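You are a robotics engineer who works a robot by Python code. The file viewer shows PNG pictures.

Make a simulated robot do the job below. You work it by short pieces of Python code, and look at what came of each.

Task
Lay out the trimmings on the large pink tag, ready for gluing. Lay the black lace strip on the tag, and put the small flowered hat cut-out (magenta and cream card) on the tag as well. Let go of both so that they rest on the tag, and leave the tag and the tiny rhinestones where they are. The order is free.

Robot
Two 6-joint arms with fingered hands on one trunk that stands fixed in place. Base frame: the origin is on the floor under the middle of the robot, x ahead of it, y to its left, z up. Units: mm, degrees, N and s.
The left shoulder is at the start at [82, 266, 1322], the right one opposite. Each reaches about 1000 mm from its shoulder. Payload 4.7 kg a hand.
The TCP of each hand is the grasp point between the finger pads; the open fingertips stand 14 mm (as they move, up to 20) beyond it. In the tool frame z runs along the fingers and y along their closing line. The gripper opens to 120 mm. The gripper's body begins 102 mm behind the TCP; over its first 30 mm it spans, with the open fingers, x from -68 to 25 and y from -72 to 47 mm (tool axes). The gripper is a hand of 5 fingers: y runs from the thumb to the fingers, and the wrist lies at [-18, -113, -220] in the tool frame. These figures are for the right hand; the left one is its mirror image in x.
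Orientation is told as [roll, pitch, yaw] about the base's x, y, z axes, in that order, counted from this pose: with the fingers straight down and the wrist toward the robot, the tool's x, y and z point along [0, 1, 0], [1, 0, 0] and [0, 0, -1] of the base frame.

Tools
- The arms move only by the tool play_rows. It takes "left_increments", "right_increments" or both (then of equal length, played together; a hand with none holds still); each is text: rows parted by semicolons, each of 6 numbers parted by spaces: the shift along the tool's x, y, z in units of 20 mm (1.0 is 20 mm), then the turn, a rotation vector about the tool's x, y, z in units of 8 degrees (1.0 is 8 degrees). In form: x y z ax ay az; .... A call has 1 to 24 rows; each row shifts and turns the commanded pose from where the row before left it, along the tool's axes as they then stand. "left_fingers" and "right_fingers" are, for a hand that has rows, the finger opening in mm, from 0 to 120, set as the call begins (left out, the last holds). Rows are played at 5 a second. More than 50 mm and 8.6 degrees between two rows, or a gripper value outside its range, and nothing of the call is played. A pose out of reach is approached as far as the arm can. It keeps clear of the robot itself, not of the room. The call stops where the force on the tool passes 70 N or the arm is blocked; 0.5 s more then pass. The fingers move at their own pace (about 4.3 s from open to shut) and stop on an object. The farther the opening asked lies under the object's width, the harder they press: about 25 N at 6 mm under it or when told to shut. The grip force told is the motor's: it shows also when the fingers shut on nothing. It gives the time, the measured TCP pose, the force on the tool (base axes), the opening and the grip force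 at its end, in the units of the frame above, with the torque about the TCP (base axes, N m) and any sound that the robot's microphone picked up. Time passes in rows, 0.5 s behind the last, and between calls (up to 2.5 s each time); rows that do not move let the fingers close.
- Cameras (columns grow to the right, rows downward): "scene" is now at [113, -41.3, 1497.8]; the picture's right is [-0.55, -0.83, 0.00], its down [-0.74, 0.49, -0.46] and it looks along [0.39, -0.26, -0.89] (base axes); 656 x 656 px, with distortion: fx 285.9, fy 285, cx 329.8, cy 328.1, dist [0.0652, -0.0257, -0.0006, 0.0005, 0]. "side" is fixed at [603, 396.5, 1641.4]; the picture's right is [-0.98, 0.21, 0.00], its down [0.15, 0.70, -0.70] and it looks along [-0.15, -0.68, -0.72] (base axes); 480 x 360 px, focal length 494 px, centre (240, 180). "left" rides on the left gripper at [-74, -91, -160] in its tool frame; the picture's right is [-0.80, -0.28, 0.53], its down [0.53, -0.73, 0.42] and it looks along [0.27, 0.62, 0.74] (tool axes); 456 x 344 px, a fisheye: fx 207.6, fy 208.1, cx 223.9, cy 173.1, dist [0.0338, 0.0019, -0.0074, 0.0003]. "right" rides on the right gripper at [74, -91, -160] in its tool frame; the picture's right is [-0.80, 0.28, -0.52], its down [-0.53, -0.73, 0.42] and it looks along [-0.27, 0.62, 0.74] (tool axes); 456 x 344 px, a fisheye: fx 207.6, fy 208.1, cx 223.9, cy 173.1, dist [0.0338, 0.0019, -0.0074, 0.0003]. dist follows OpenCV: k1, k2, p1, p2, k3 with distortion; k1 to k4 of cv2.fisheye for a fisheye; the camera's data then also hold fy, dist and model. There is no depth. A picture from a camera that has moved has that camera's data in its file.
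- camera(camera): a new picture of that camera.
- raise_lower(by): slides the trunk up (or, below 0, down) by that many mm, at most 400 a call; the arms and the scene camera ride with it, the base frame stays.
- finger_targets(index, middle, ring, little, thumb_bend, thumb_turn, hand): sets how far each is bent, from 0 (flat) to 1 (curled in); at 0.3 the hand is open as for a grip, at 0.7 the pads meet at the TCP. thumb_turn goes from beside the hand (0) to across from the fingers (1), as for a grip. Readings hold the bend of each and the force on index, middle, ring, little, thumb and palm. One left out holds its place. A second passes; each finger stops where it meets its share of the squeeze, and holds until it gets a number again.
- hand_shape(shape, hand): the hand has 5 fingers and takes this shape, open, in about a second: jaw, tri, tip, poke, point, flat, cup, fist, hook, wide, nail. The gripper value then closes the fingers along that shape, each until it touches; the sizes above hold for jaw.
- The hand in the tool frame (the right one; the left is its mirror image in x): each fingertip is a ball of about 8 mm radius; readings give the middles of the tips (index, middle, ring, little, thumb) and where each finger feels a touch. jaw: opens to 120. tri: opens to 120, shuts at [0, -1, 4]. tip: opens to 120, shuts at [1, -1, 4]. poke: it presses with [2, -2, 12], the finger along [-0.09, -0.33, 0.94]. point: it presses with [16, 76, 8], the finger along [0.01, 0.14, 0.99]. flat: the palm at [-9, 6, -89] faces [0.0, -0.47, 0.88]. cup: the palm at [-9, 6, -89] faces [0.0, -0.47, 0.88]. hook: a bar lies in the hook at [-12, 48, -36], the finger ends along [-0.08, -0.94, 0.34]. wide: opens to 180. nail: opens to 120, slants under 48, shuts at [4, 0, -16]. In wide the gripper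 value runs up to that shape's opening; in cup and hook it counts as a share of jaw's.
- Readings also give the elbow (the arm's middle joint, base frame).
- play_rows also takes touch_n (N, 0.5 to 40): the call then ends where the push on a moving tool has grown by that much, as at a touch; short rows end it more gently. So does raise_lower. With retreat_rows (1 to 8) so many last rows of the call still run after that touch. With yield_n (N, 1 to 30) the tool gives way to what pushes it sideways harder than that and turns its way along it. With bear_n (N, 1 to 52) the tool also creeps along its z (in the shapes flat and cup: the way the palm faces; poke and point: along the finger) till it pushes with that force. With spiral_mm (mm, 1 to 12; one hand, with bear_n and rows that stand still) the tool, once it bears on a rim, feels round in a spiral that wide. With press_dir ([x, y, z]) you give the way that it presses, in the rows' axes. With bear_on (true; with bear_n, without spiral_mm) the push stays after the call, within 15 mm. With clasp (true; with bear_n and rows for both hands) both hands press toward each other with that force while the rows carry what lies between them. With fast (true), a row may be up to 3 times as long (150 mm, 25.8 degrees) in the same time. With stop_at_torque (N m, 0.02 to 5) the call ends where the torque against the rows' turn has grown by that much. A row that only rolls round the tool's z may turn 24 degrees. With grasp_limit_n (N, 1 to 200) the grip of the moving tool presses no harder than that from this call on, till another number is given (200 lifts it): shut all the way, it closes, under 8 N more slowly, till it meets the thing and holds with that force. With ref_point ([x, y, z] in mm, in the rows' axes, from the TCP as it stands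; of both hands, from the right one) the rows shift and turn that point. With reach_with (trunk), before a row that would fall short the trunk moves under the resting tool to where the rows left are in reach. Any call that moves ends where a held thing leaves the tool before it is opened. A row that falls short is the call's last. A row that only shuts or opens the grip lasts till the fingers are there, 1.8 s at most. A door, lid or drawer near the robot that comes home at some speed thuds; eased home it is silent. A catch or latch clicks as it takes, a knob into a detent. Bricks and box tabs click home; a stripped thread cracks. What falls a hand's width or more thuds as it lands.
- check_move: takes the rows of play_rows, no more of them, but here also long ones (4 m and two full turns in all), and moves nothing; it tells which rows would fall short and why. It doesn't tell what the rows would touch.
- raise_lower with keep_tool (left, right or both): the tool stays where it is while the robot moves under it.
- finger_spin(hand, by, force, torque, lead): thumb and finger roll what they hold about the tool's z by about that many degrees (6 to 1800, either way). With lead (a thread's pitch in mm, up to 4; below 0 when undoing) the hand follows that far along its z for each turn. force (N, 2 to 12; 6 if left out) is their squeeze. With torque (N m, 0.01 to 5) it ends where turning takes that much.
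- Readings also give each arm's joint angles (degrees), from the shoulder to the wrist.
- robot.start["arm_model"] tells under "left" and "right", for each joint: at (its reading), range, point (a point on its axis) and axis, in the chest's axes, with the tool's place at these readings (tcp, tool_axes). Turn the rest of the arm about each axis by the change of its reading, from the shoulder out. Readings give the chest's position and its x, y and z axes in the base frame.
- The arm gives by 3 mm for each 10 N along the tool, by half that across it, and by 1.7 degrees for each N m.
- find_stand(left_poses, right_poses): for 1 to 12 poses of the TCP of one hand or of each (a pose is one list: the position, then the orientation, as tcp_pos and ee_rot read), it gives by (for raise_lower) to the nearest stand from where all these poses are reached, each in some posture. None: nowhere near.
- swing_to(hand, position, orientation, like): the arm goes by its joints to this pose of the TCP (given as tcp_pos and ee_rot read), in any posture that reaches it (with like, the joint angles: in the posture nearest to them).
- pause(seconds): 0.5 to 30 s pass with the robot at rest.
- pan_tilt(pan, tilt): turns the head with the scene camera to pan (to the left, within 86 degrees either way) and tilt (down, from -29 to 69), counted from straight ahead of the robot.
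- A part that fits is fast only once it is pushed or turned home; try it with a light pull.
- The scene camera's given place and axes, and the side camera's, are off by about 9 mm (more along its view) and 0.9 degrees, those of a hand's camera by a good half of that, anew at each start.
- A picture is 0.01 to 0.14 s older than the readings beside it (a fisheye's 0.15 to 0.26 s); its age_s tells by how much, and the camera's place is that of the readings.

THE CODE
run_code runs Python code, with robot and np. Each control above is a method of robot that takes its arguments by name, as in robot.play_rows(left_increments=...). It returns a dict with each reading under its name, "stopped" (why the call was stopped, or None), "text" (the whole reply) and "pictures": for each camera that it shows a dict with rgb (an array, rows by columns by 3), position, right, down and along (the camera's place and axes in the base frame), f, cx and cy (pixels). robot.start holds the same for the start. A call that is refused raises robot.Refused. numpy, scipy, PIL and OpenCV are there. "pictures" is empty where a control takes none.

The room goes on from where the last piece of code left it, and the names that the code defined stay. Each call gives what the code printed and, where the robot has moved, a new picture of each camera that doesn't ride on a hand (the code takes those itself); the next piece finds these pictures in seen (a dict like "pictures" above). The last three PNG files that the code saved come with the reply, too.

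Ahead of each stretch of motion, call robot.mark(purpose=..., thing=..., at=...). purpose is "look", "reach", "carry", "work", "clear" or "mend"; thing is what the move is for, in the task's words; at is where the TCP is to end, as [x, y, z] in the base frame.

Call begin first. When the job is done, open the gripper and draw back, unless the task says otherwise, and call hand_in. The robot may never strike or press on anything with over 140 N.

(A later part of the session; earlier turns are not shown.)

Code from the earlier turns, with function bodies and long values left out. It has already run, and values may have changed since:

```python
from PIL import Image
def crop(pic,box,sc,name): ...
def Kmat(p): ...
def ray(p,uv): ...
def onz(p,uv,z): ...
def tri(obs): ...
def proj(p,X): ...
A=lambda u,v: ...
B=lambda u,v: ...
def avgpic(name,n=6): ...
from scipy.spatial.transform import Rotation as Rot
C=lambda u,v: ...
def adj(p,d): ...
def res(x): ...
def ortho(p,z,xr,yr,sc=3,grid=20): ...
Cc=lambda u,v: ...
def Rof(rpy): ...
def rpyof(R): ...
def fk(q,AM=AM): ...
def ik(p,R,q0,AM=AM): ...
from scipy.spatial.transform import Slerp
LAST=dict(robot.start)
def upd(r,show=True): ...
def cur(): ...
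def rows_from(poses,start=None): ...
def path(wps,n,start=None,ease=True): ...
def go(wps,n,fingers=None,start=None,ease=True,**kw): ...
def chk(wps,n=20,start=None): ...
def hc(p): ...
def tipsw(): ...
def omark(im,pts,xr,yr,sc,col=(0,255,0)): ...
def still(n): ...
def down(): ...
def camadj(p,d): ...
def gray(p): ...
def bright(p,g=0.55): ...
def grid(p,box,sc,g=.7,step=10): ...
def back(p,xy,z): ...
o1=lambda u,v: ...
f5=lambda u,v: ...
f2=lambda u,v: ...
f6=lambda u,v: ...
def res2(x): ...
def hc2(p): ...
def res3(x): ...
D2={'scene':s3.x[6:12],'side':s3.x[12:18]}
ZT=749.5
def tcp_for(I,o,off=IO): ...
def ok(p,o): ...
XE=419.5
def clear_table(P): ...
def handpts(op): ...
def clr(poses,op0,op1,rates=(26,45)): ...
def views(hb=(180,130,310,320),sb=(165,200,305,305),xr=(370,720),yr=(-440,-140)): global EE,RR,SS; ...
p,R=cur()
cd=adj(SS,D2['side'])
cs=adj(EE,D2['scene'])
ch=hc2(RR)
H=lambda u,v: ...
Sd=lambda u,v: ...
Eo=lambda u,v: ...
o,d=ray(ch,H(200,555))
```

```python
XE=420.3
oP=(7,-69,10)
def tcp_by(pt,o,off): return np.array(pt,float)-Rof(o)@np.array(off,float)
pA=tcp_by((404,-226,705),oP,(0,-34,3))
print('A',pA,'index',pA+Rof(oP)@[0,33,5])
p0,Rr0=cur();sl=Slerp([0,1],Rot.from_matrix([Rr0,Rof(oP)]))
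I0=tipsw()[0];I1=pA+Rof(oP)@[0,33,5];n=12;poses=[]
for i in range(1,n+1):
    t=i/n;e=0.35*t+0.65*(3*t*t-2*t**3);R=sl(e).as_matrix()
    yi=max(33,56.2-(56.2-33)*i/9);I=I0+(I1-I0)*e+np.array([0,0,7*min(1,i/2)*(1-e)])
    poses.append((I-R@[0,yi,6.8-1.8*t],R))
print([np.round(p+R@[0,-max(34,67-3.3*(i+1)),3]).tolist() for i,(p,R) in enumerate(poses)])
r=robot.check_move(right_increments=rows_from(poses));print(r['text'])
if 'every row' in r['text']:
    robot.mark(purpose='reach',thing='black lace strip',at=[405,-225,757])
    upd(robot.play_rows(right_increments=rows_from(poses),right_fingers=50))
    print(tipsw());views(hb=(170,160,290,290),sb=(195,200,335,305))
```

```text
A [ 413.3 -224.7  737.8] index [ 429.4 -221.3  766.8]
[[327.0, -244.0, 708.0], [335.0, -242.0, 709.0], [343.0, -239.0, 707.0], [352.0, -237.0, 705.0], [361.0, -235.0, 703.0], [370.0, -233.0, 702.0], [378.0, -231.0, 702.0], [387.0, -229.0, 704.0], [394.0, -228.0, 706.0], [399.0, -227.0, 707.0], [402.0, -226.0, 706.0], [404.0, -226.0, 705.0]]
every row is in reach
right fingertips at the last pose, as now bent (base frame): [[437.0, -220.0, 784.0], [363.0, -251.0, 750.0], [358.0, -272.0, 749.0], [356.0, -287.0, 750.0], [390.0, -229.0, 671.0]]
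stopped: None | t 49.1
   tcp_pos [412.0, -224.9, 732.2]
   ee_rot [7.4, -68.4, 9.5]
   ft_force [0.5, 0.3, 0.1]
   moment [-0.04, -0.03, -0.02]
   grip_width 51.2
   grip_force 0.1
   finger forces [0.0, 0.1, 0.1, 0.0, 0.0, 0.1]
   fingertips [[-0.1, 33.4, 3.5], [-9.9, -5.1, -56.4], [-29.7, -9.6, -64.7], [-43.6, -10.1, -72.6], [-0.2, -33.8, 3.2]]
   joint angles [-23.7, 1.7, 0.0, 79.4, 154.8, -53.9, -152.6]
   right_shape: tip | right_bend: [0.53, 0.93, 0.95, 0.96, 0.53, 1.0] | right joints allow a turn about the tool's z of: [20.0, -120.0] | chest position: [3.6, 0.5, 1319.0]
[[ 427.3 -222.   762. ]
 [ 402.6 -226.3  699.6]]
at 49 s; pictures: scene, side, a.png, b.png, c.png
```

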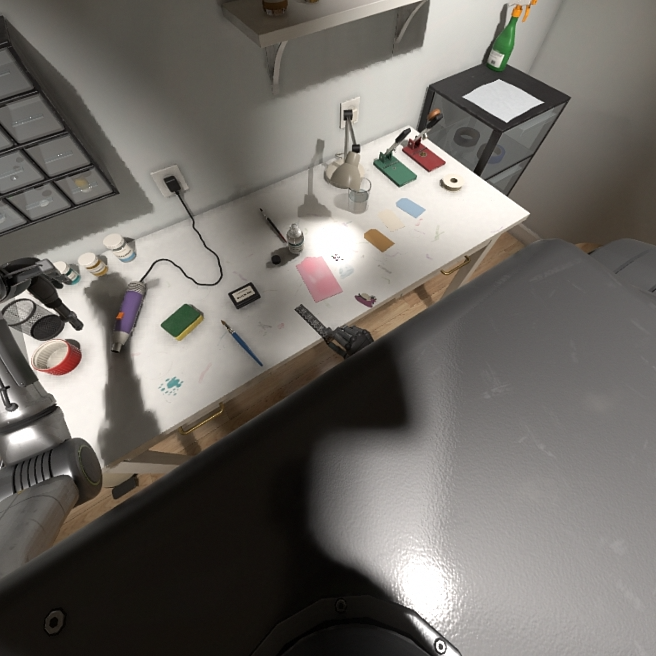

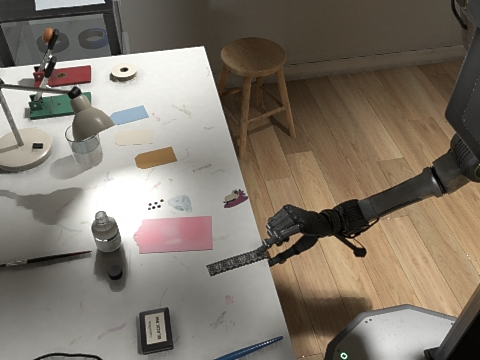

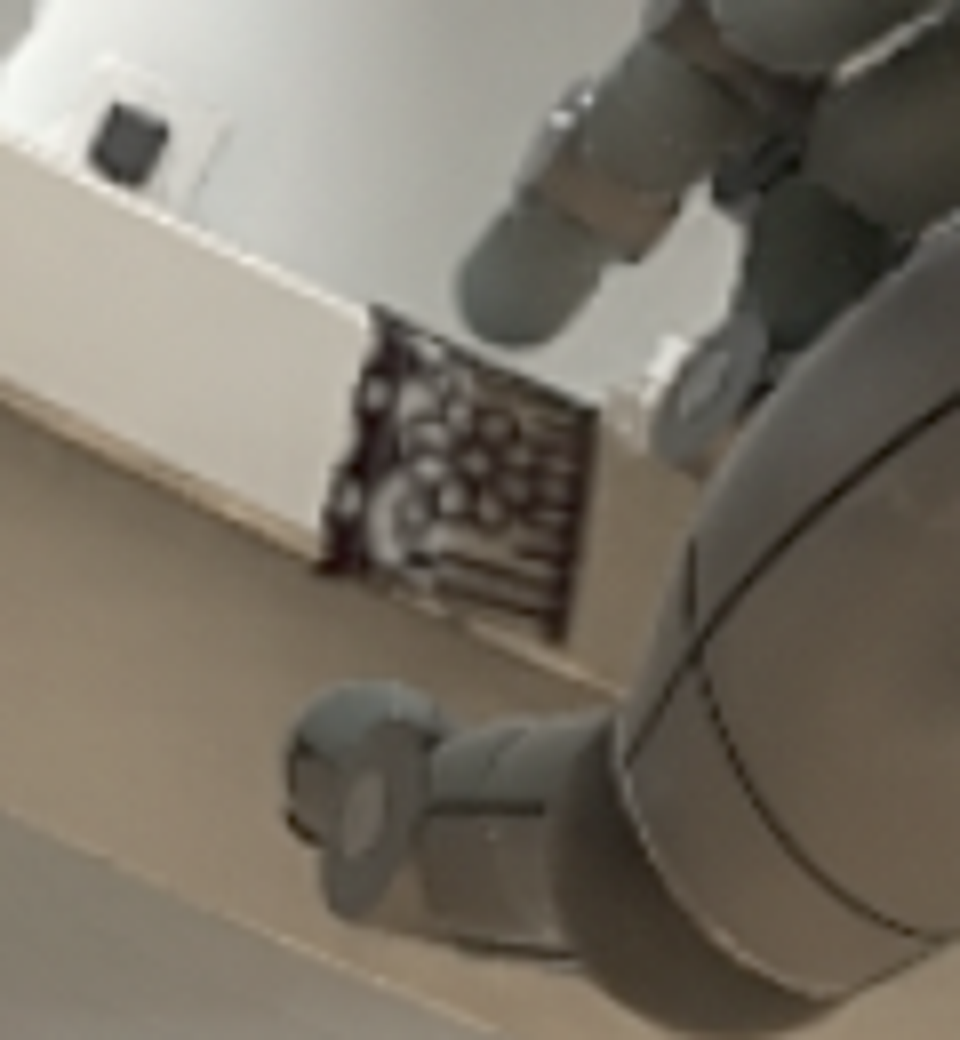

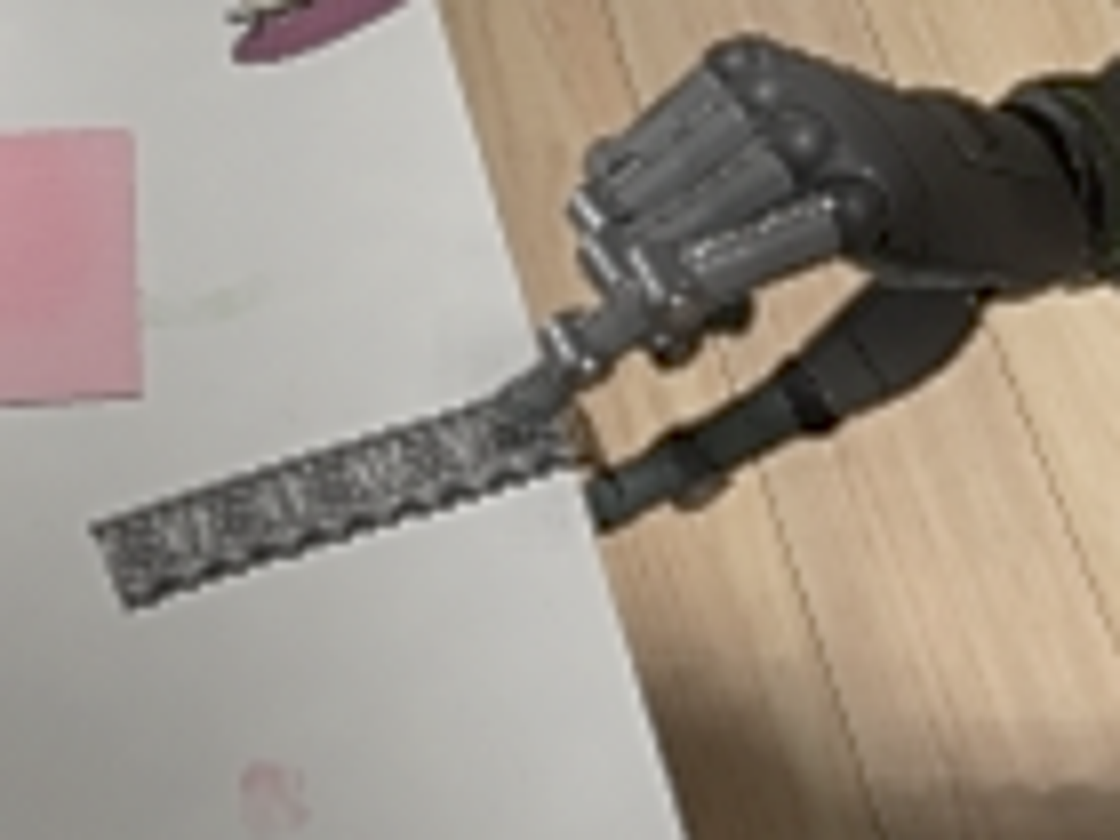

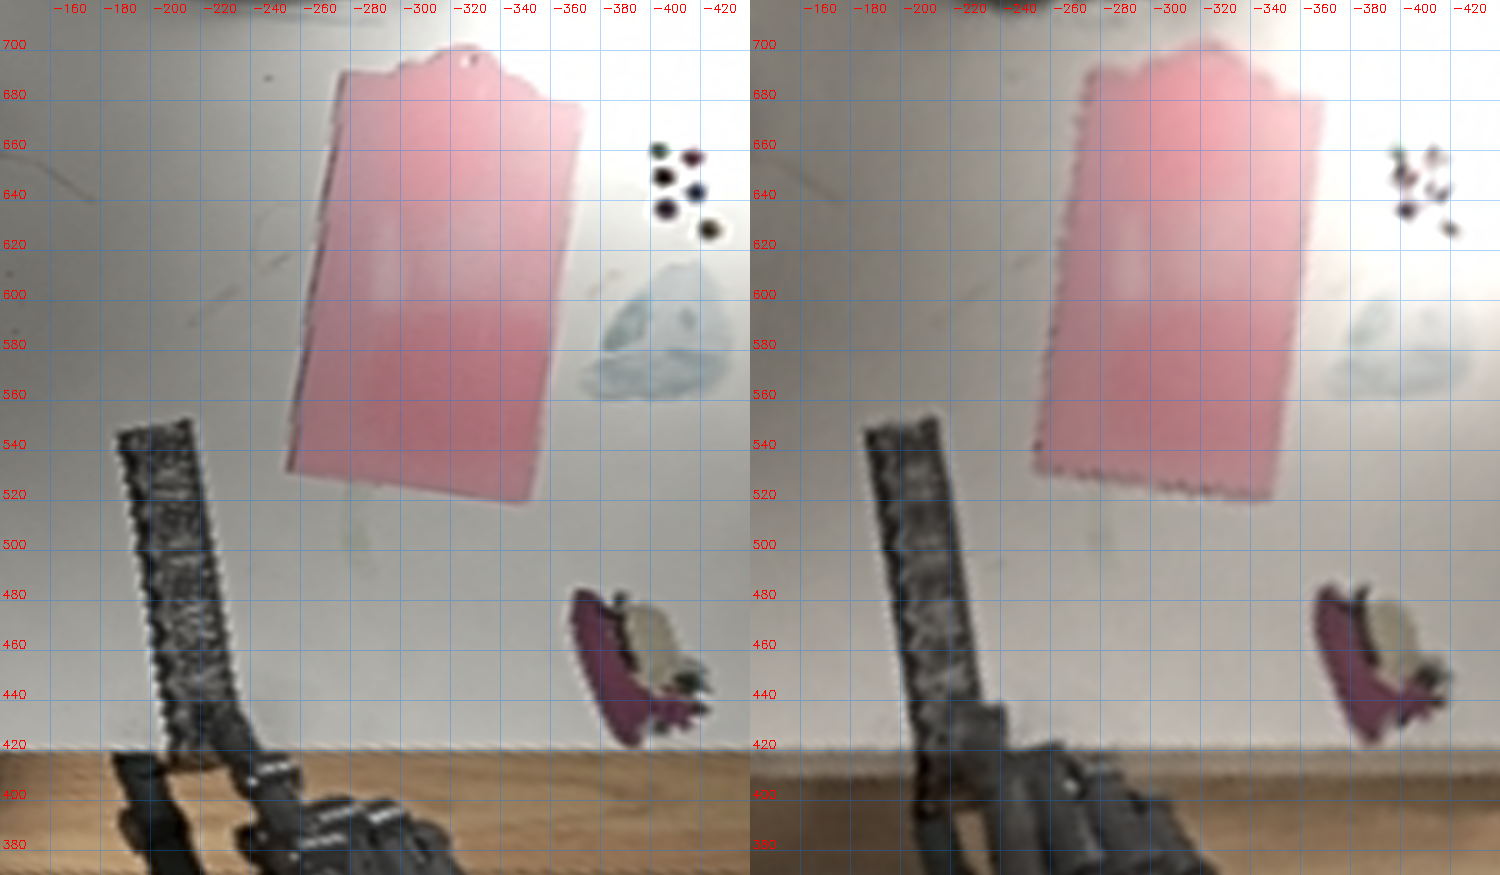

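```python
RR=avgpic('right',3);SS=avgpic('side',3);EE=avgpic('scene',3)
cd=adj(SS,D2['side']);cs=adj(EE,D2['scene']);ch=hc2(RR)
Image.fromarray(grid(RR,(170,160,290,290),8)).save('a.png')
Image.fromarray(grid(EE,(305,315,365,365),18)).save('b.png')
Image.fromarray(grid(SS,(250,232,300,277),20)).save('c.png')
H=lambda u,v:(170+(u+.5)/8-.5,160+(v+.5)/8-.5)
def onx(c,uv,x):
    o,d=ray(c,uv);return o+d*(x-o[0])/d[0]
for x in (404,408,412,416): print(x,onx(ch,H(312,573),x),onx(ch,H(562,645),x),onx(ch,H(372,305),x),onx(ch,H(600,408),x))
print('edge top',onx(ch,H(200,232),XE),'bottom',onx(ch,H(200,492),XE),ch['position'],RR['position'])
```

```text
404 [ 404.  -212.3  719. ] [ 404.  -240.5  723.3] [ 404.  -205.6  748.4] [ 404.  -233.6  749.1]
408 [ 408.  -212.5  719.1] [ 408.  -241.3  723.4] [ 408.  -205.7  749.1] [ 408.  -234.3  749.8]
412 [ 412.  -212.7  719.2] [ 412.  -242.2  723.6] [ 412.  -205.8  749.9] [ 412.  -235.   750.5]
416 [ 416.  -213.   719.2] [ 416.  -243.1  723.8] [ 416.  -205.9  750.6] [ 416.  -235.8  751.3]
edge top [ 420.3 -183.5  750.1] bottom [ 420.3 -197.3  722.2] [ 222.6 -201.1  715.6] [ 216.5 -203.2  711.2]
at 49 s; pictures: a.png, b.png, c.png
```

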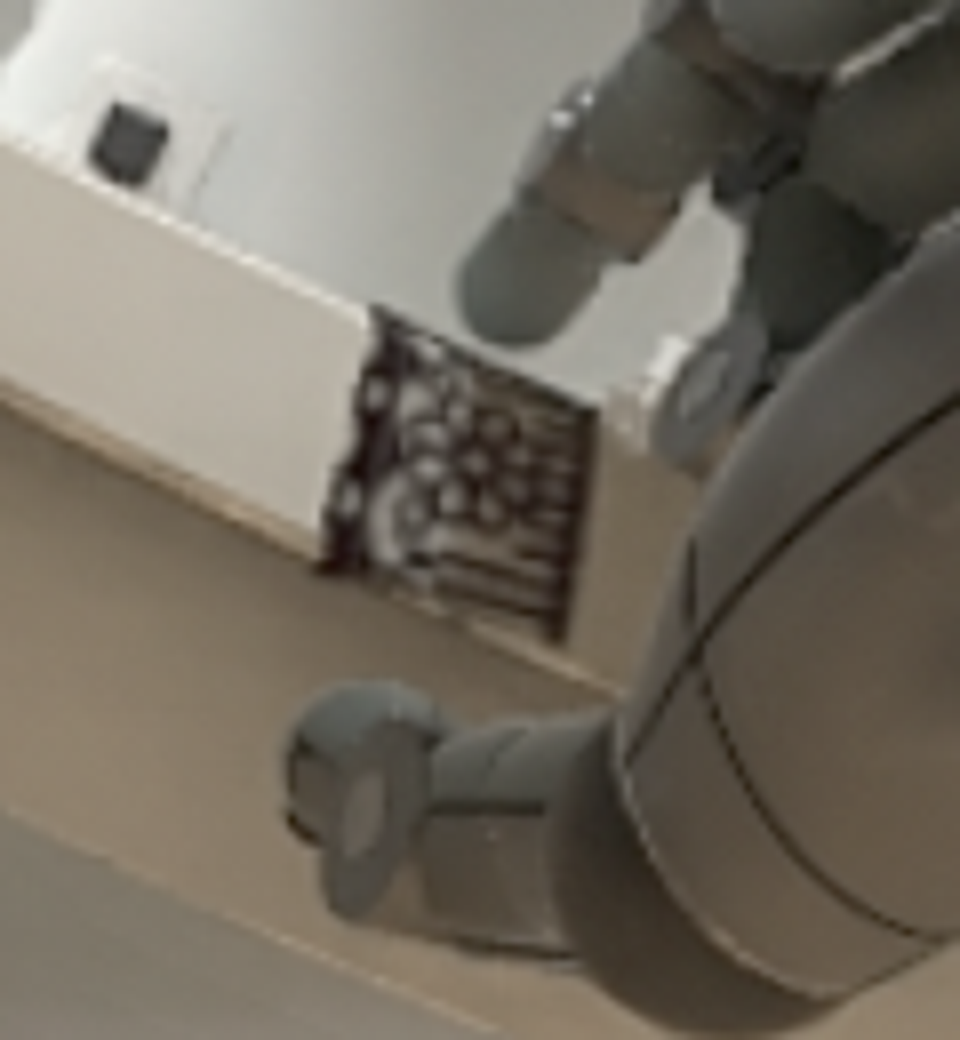

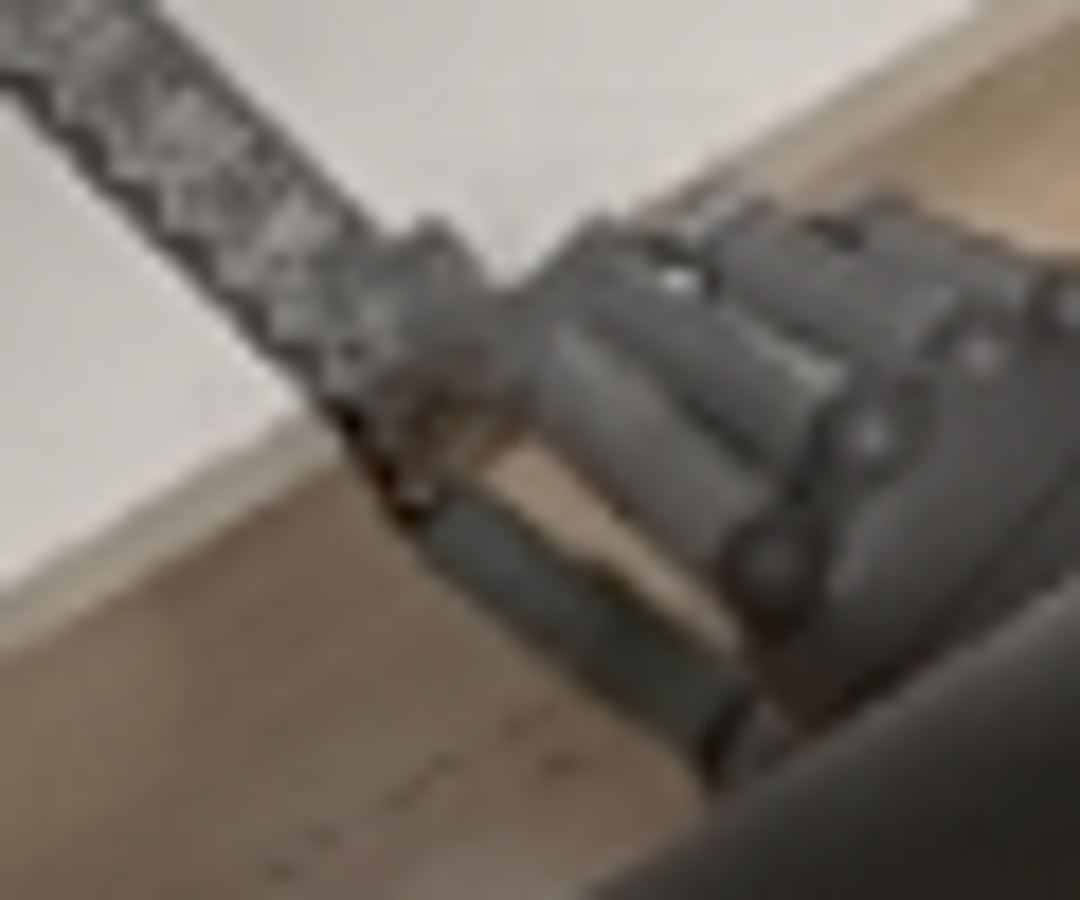

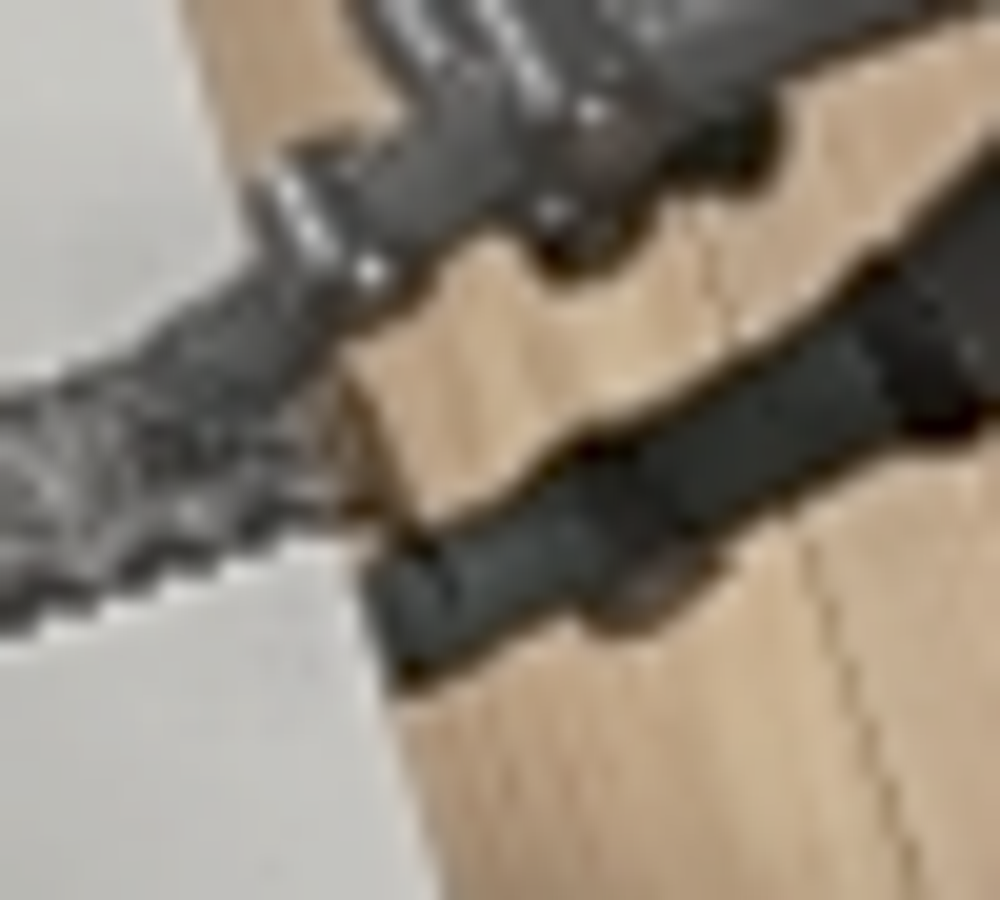

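```python
print('left corner',tri([(ch,H(312,573)),(cd,(271.8,262.0)),(cs,(305+398/18-.5,315+530/18-.5))]))
TH=np.array(LAST['right_fingertips'][4])
seq=[((407,-226.8,701),-71),((413,-227,704),-75),((416.5,-227,708.5),-78),((416,-227,713),-79),((413,-227,717),-79),((409.5,-227,721),-79),((407,-226.8,725),-79)]
poses=[(tcp_by(pt,(7,pi,11),TH),Rof((7,pi,11))) for pt,pi in seq]
r=robot.check_move(right_increments=rows_from(poses));print(r['text'])
print(ik(*poses[-1],LAST['right_joint angles']))
if 'every row' in r['text']:
    upd(robot.play_rows(right_increments=rows_from(poses),touch_n=4))
    print(tipsw());views(hb=(170,160,290,290),sb=(235,215,315,285))
```

```text
left corner (array([ 404.8, -212.9,  720. ]), [1.2, 1.7, 0.9])
every row is in reach
right fingertips at the last pose, as now bent (base frame): [[420.0, -224.0, 794.0], [360.0, -253.0, 766.0], [357.0, -274.0, 764.0], [353.0, -290.0, 764.0], [407.0, -227.0, 727.0]]
(array([ -20.5,    2.4,    0. ,   73.2,  159.9,  -66.6, -156.9]), np.float64(3.8657306533912135e-11))
stopped: None | t 51.0
   tcp_pos [410.4, -226.4, 761.4]
   ee_rot [6.3, -78.9, 11.7]
   ft_force [0.2, -0.1, -0.4]
   moment [-0.01, -0.03, 0.0]
   grip_width 50.2
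   grip_force 0.1
   finger forces [0.0, 0.0, 0.0, 0.0, 0.0, 0.1]
   fingertips [[0.7, 34.7, 4.2], [-9.9, -5.1, -56.4], [-29.7, -9.6, -64.7], [-43.6, -10.1, -72.6], [0.0, -35.4, 3.5]]
   joint angles [-21.2, 2.6, 0.0, 74.6, 159.7, -66.1, -156.6]
   right_shape: tip | right_bend: [0.53, 0.93, 0.95, 0.96, 0.54, 1.0] | right joints allow a turn about the tool's z of: [10.0, -30.0] | chest position: [3.5, 0.5, 1319.0]
[[ 420.6 -223.1  794.7]
 [ 407.  -226.7  726. ]]
at 51 s; pictures: scene, side, a.png, b.png, c.png
```

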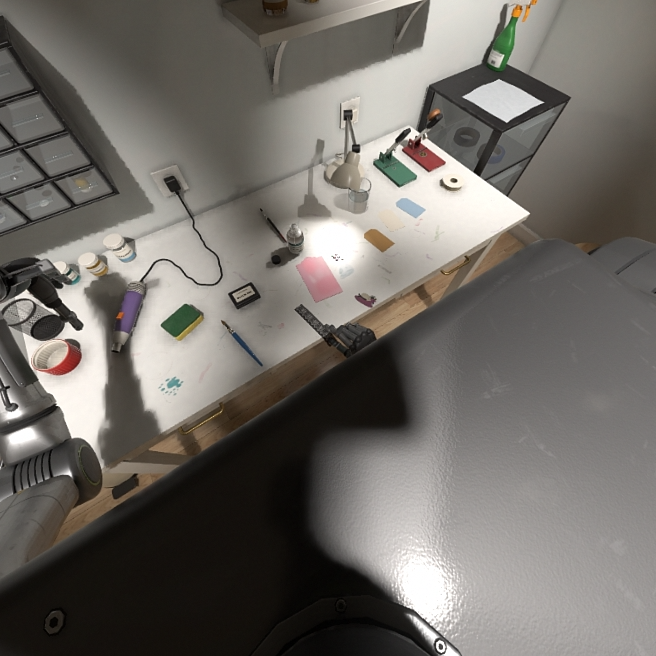

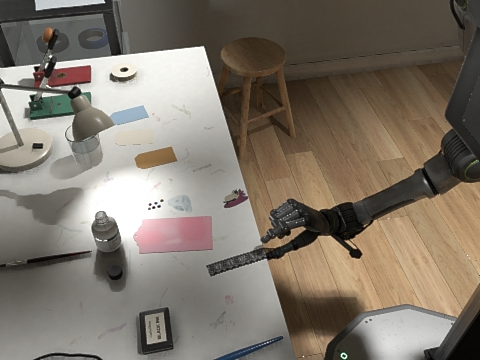

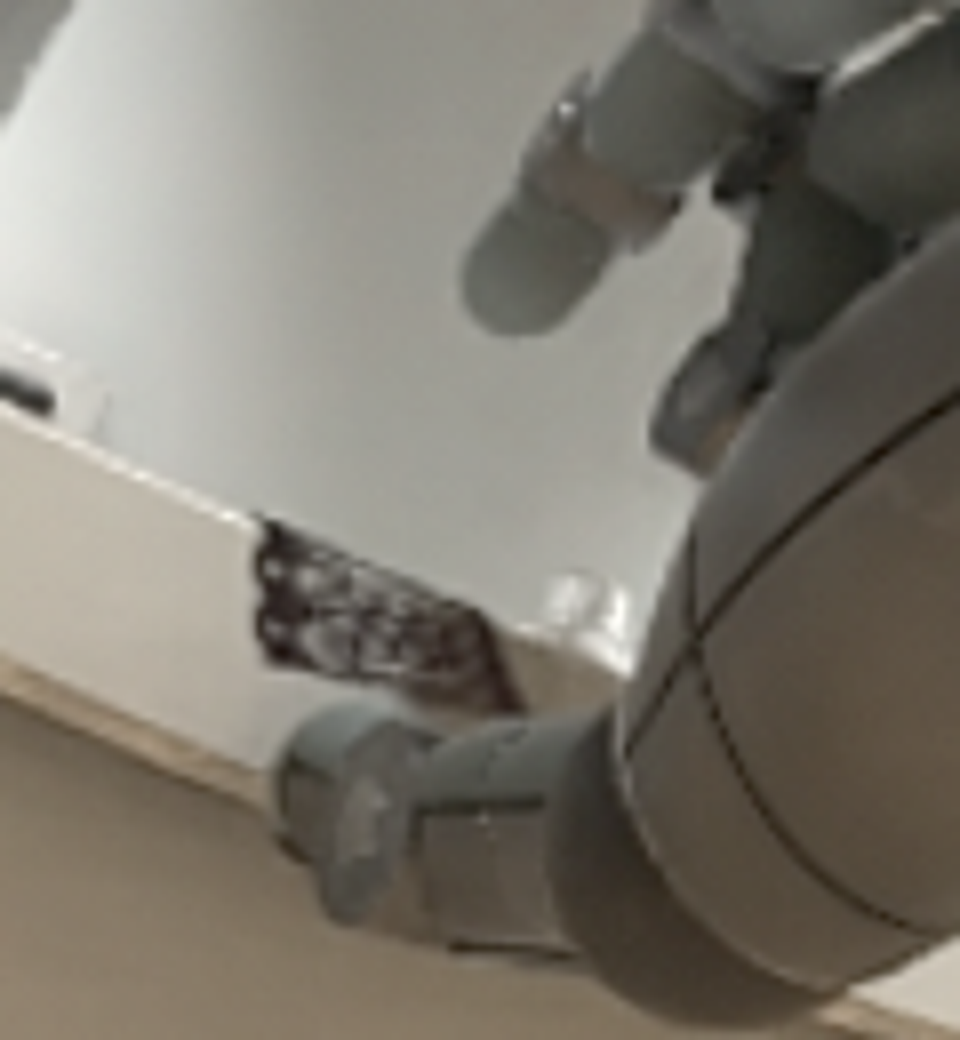

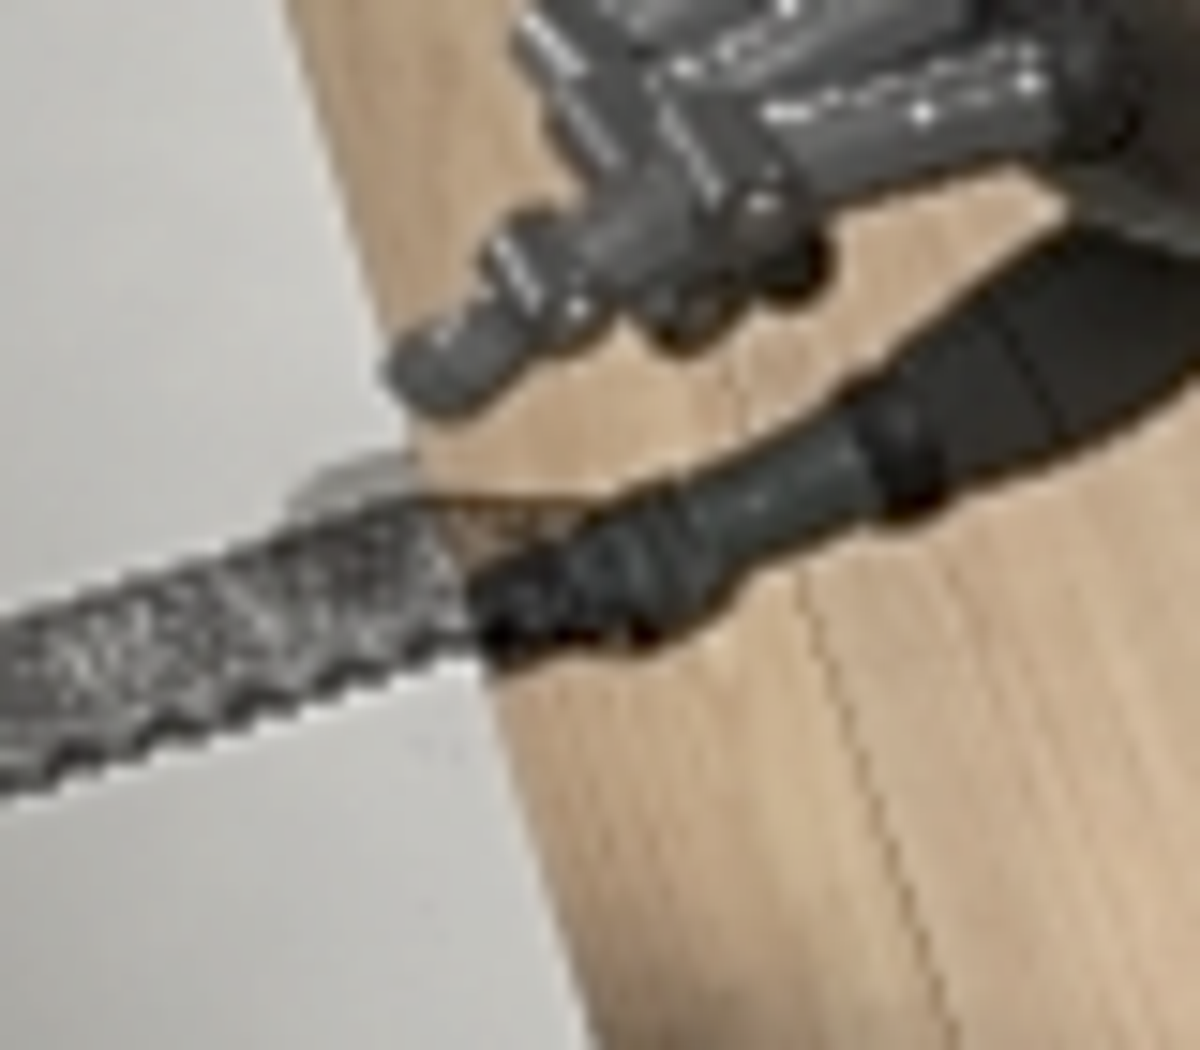

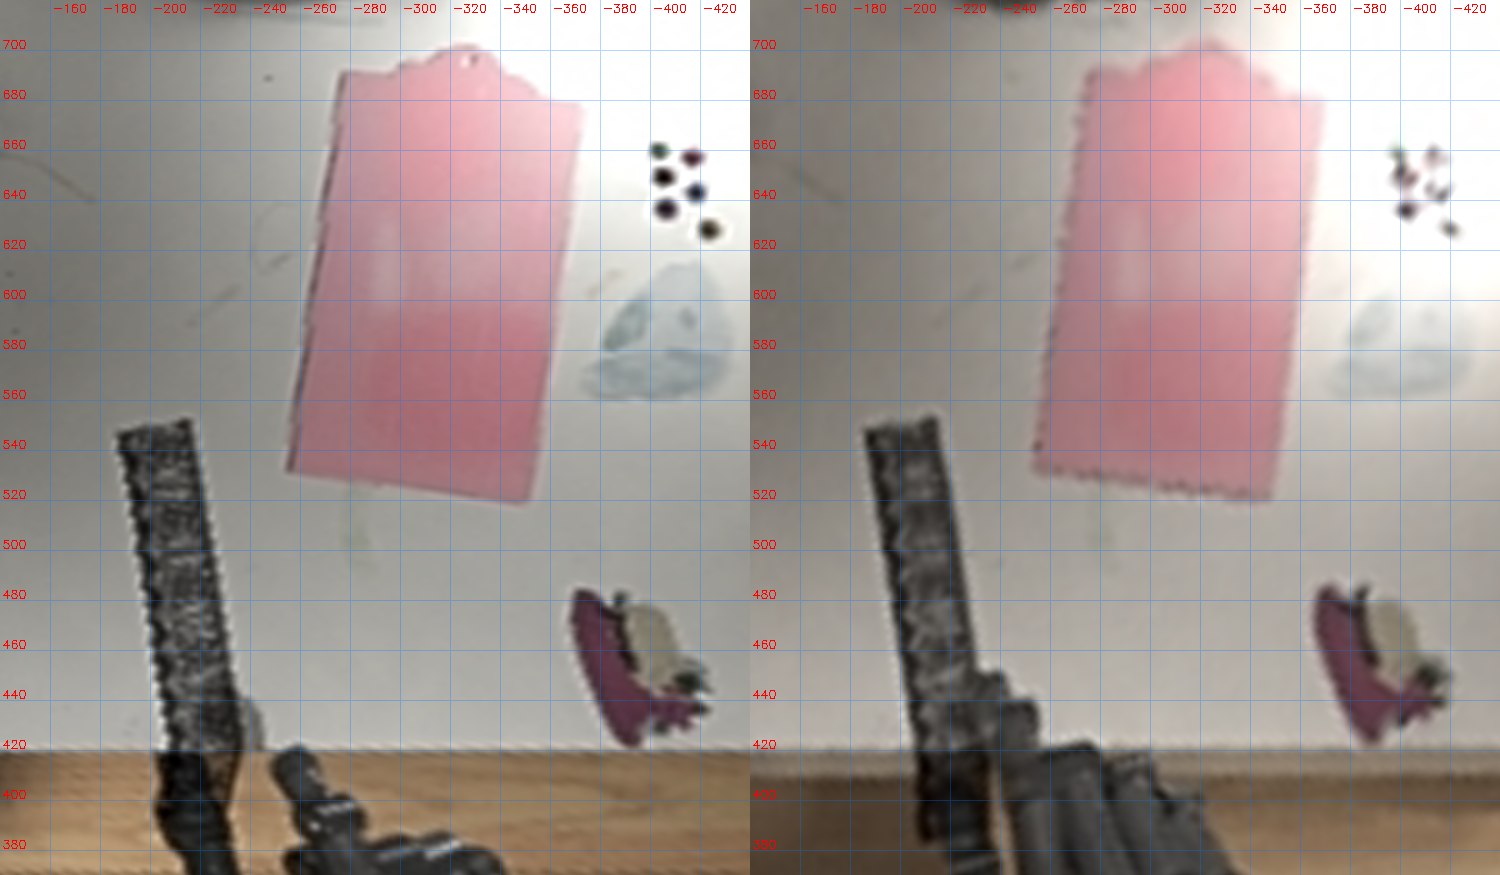

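```python
p,R=cur()
ps=[(p+np.array([-7.5,-0.5,-5])*min(1,i/7),R) for i in range(1,12)]
upd(robot.play_rows(right_increments=rows_from(ps),right_fingers=0,grasp_limit_n=8))
print(tipsw());views(hb=(170,160,290,290),sb=(195,200,335,305))
```

```text
stopped: None | t 53.8
   tcp_pos [402.5, -227.6, 755.8]
   ee_rot [6.2, -79.0, 11.7]
   ft_force [-0.2, -0.7, 0.2]
   moment [0.0, -0.02, 0.0]
   grip_width 0.0
   grip_force 8.0
   finger forces [0.0, 0.0, 0.0, 0.0, 0.1, 0.0]
   fingertips [[1.4, 9.2, 5.8], [-9.8, -5.5, -59.0], [-29.3, -9.1, -69.1], [-43.6, -10.4, -76.2], [0.3, -5.7, 4.8]]
   joint angles [-21.5, 2.6, 0.0, 73.5, 159.9, -67.5, -157.0]
   right_mean force: [0.16, -0.02, 0.08] | right_shape: tip | right_bend: [0.67, 0.95, 0.97, 0.98, 0.7, 1.0] | right joints allow a turn about the tool's z of: [10.0, -30.0] | chest position: [3.6, 0.5, 1319.0]
[[ 409.2 -224.2  763.8]
 [ 405.8 -226.1  749.3]]
at 54 s; pictures: scene, side, a.png, b.png, c.png
```

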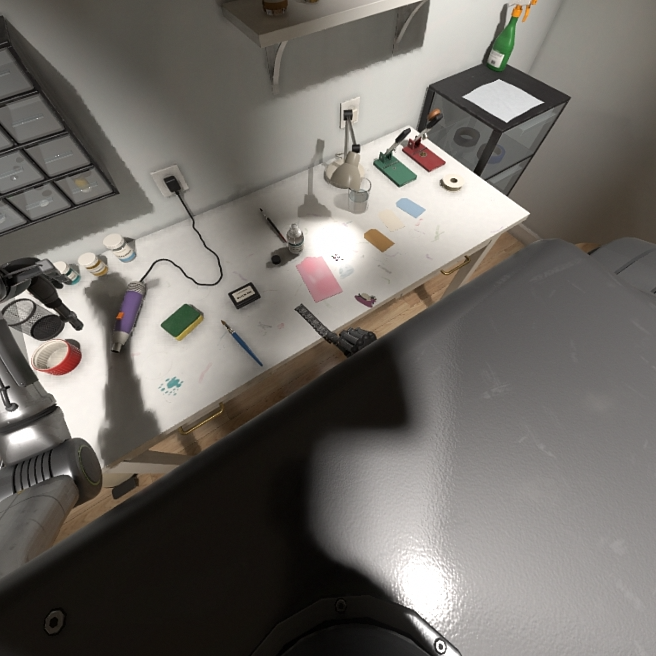

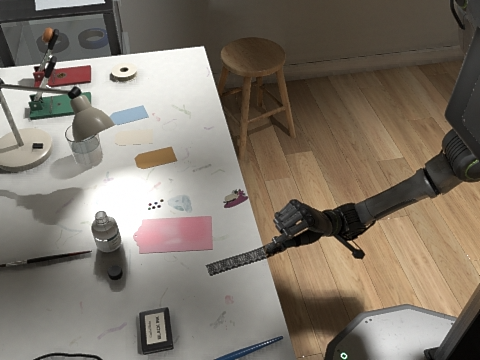

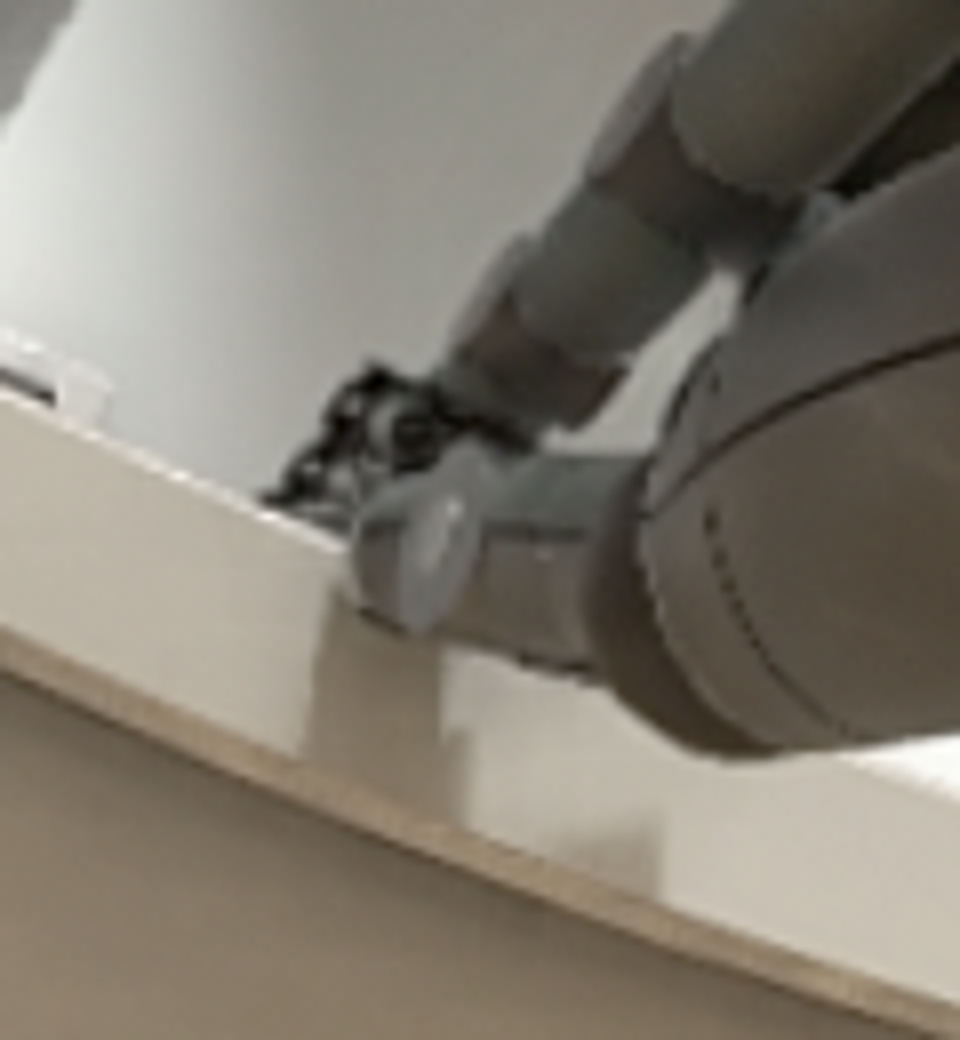

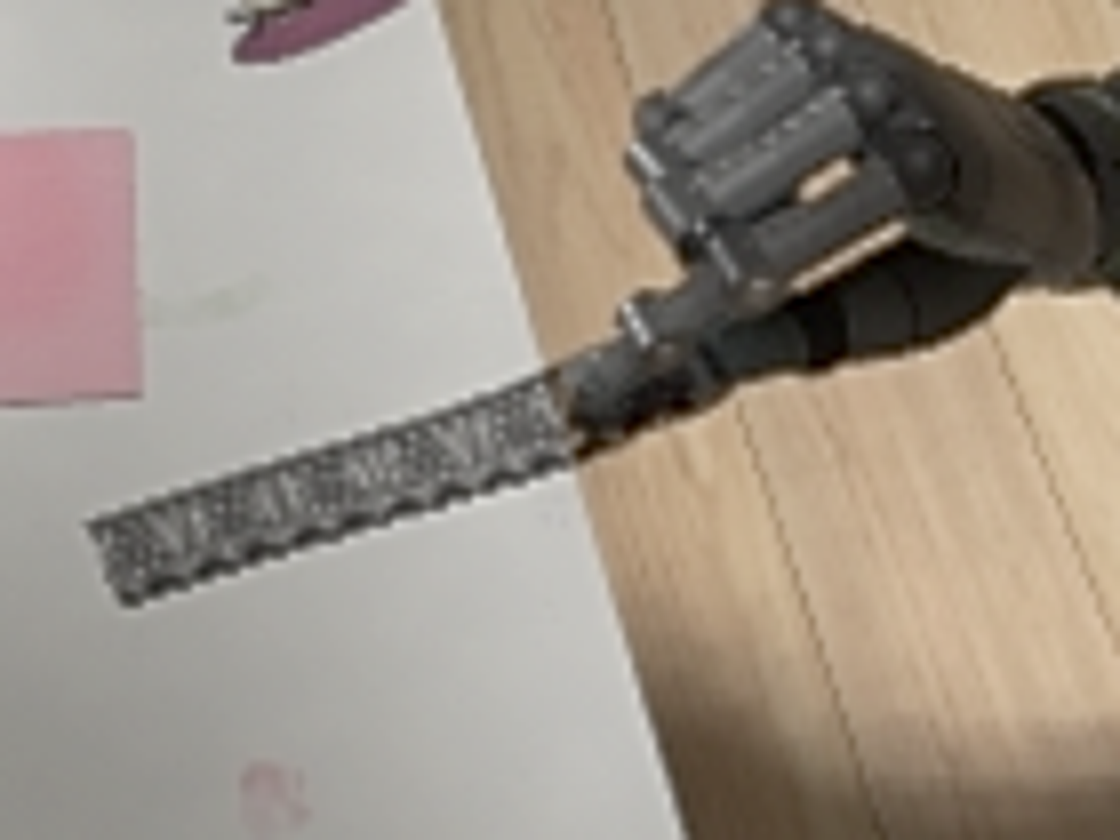

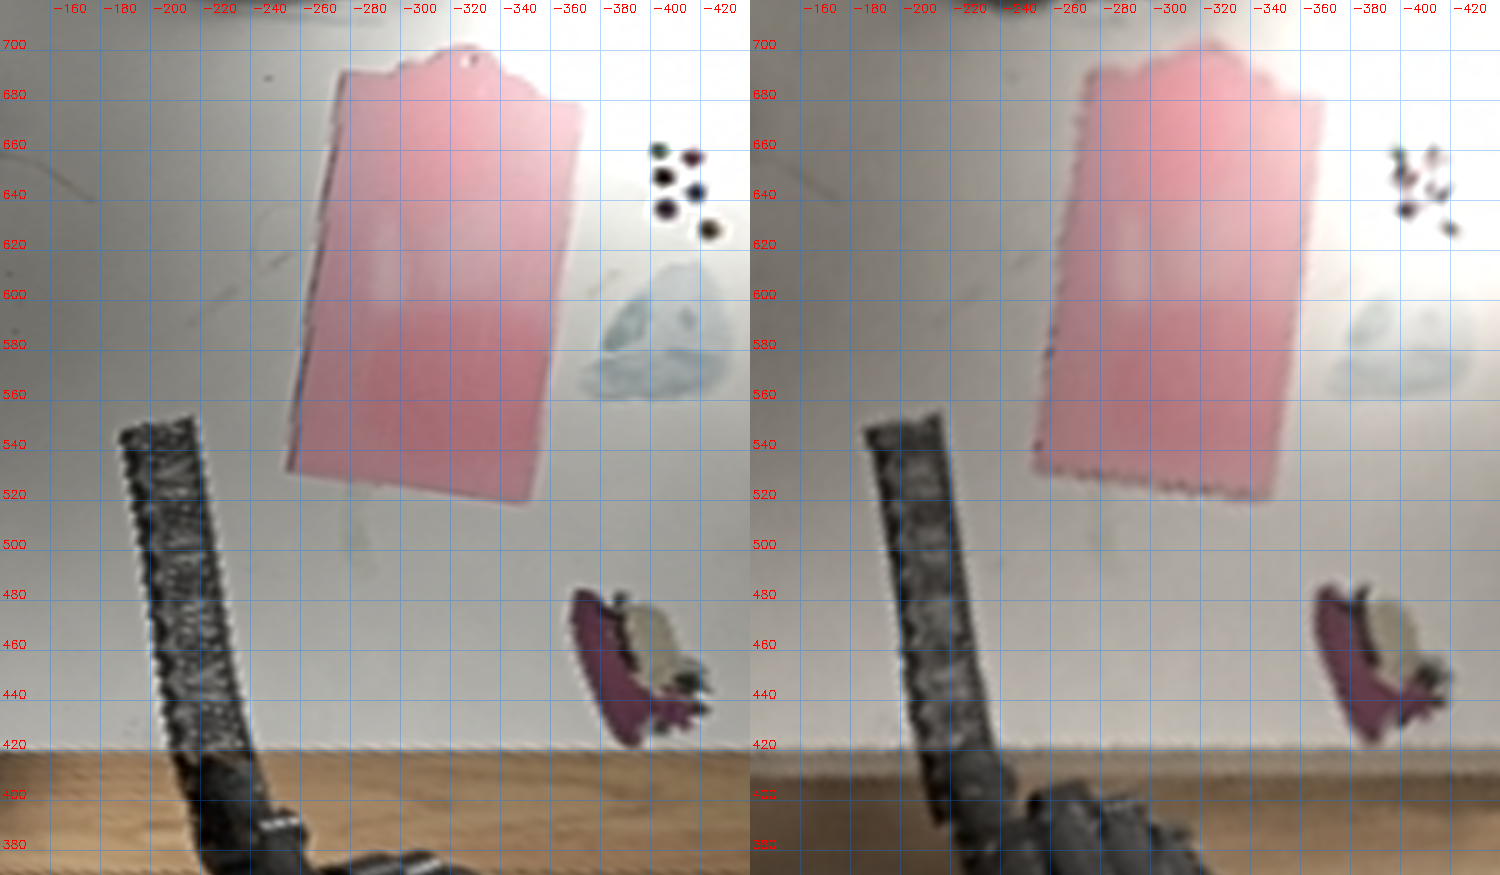

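```python
def ikpath(poses,q=None,every=1):
    q=np.array(LAST['right_joint angles']) if q is None else q
    for i,(p,R) in enumerate(poses):
        q,e=ik(p,R,q)
        if i%every==0 or i==len(poses)-1:print(i+1,p.round(),q.round(),round(e,1))
    return q
wp=[((405,-227,790),(8,-73,11)),((455,-222,868),(12,-56,9)),((540,-240,918),(12,-44,2)),((683,-301,912),(6,-38,-8))]
poses=path(wp,24);q=ikpath(poses);print(clr(poses,0,0))
print(robot.check_move(right_increments=rows_from(poses))['text'])
p2=path([((550,-282,774),(6,-38,-8))],10,start=poses[-1]);ikpath(p2,q);print(clr(p2,0,0))
```

```text
1 [ 403. -228.  763.] [ -22.    2.    0.   76.  159.  -65. -156.] 0.0
2 [ 403. -227.  772.] [ -24.    2.    0.   80.  157.  -61. -153.] 0.0
3 [ 404. -227.  784.] [ -25.    3.    0.   85.  155.  -56. -150.] 0.0
4 [ 406. -227.  796.] [ -27.    3.    0.   90.  152.  -51. -146.] 0.0
5 [ 411. -226.  810.] [ -28.    3.    0.   96.  148.  -45. -141.] 0.0
6 [ 419. -225.  825.] [ -29.    3.    0.  101.  141.  -39. -133.] 0.0
7 [ 430. -224.  841.] [ -29.    3.    0.  107.  132.  -33. -123.] 0.0
8 [ 443. -222.  856.] [ -28.    3.    0.  112.  119.  -28. -108.] 0.0
9 [ 456. -222.  869.] [-26.   4.   0. 116. 101. -24. -89.] 0.0
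10 [ 471. -223.  883.] [-25.   3.   0. 119.  83. -23. -70.] 0.0
11 [ 489. -227.  897.] [-22.   4.   0. 122.  63. -23. -49.] 0.0
12 [ 508. -231.  909.] [-19.   4.   0. 124.  46. -26. -32.] 0.0
13 [ 527. -236.  916.] [-16.   5.   0. 125.  34. -30. -19.] 0.0
14 [ 545. -242.  918.] [-13.   5.   0. 125.  27. -33. -11.] 0.0
15 [ 564. -247.  918.] [-10.   5.   0. 124.  22. -34.  -6.] 0.0
16 [ 581. -253.  918.] [ -8.   6.   0. 122.  17. -35.  -2.] 0.0
17 [ 598. -260.  918.] [ -5.   6.   0. 121.  13. -37.   2.] 0.0
18 [ 615. -267.  917.] [ -3.   6.   0. 119.   9. -38.   5.] 0.0
19 [ 630. -274.  916.] [ -1.   7.   0. 117.   6. -38.   8.] 0.0
20 [ 644. -281.  916.] [  1.   7.   0. 115.   4. -39.  10.] 0.0
21 [ 657. -287.  915.] [  3.   8.   0. 114.   2. -40.  12.] 0.0
22 [ 668. -293.  914.] [  4.   8.   0. 112.   0. -40.  14.] 0.0
23 [ 676. -297.  913.] [  5.   9.   0. 111.  -1. -41.  15.] 0.0
24 [ 683. -301.  912.] [  6.   9.   0. 110.  -2. -41.  16.] 0.0
[6, 10, 18, 29, 41, 55, 70, 85, 100, 114, 128, 140, 147, 149, 149, 149, 149, 149, 148, 147, 146, 145, 145, 144]
every row is in reach
right fingertips at the last pose, as now bent (base frame): [[693.0, -300.0, 914.0], [637.0, -311.0, 966.0], [628.0, -331.0, 969.0], [622.0, -345.0, 971.0], [681.0, -300.0, 906.0]]
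1 [ 676. -300.  905.] [  5.   9.   0. 110.  -2. -40.  16.] 0.0
2 [ 665. -298.  893.] [  3.   8.   0. 110.  -2. -38.  15.] 0.0
3 [ 650. -296.  878.] [  1.   7.   0. 110.  -2. -36.  14.] 0.0
4 [ 634. -294.  861.] [ -2.   5.   0. 110.  -2. -33.  13.] 0.0
5 [ 616. -292.  843.] [ -5.   4.   0. 109.  -2. -30.  11.] 0.0
6 [ 599. -289.  825.] [ -7.   3.   0. 109.  -1. -27.   9.] 0.0
7 [ 583. -287.  808.] [-10.   2.   0. 108.   0. -23.   7.] 0.0
8 [ 568. -285.  793.] [-12.   1.   0. 107.   2. -20.   5.] 0.0
9 [ 557. -283.  781.] [-13.   1.   0. 106.   3. -18.   3.] 0.0
10 [ 550. -282.  774.] [-14.   0.   0. 105.   4. -17.   2.] 0.0
[136, 125, 110, 93, 75, 57, 40, 25, 13, 6]
at 57 s; pictures: scene, side
```

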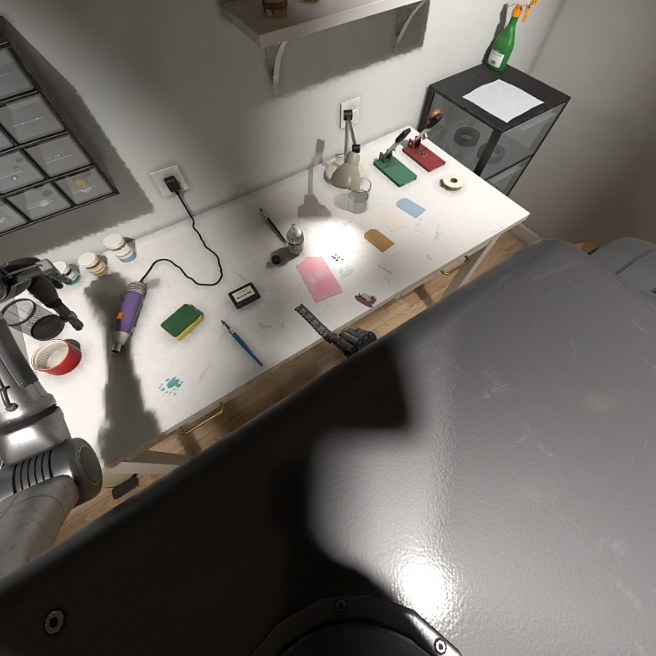

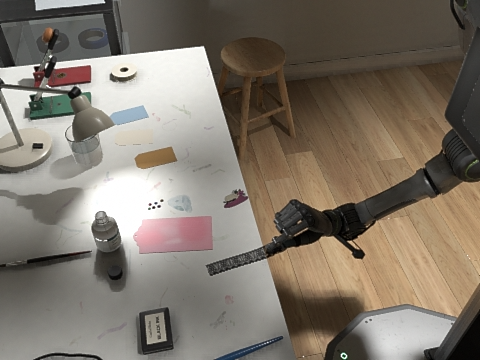

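```python
robot.mark(purpose='carry',thing='black lace strip',at=[550,-282,774])
upd(robot.play_rows(right_increments=rows_from(poses)))
print(tipsw());views(hb=(100,150,300,344),sb=(70,140,230,280),xr=(450,800),yr=(-440,-140))
```

```text
stopped: None | t 62.8
   tcp_pos [683.4, -302.9, 913.2]
   ee_rot [6.1, -38.3, -8.0]
   ft_force [0.3, -0.6, 0.3]
   moment [0.04, -0.02, -0.01]
   grip_width 0.0
   grip_force 7.9
   finger forces [0.0, 0.0, 0.0, 0.0, 0.1, 0.0]
   fingertips [[1.4, 9.2, 5.8], [-9.9, -1.5, -69.5], [-29.9, -5.1, -78.1], [-44.3, -7.4, -84.0], [0.3, -5.7, 4.8]]
   joint angles [5.6, 9.5, 0.0, 110.7, -1.8, -40.8, 16.4]
   right_shape: tip | right_bend: [0.67, 1.0, 1.0, 1.0, 0.7, 1.0] | right joints allow a turn about the tool's z of: [120.0, -160.0] | chest position: [5.2, -0.3, 1318.0]
[[ 694.3 -302.4  914.5]
 [ 682.  -301.9  905.9]]
at 64 s; pictures: scene, side, a.png, b.png, c.png
```

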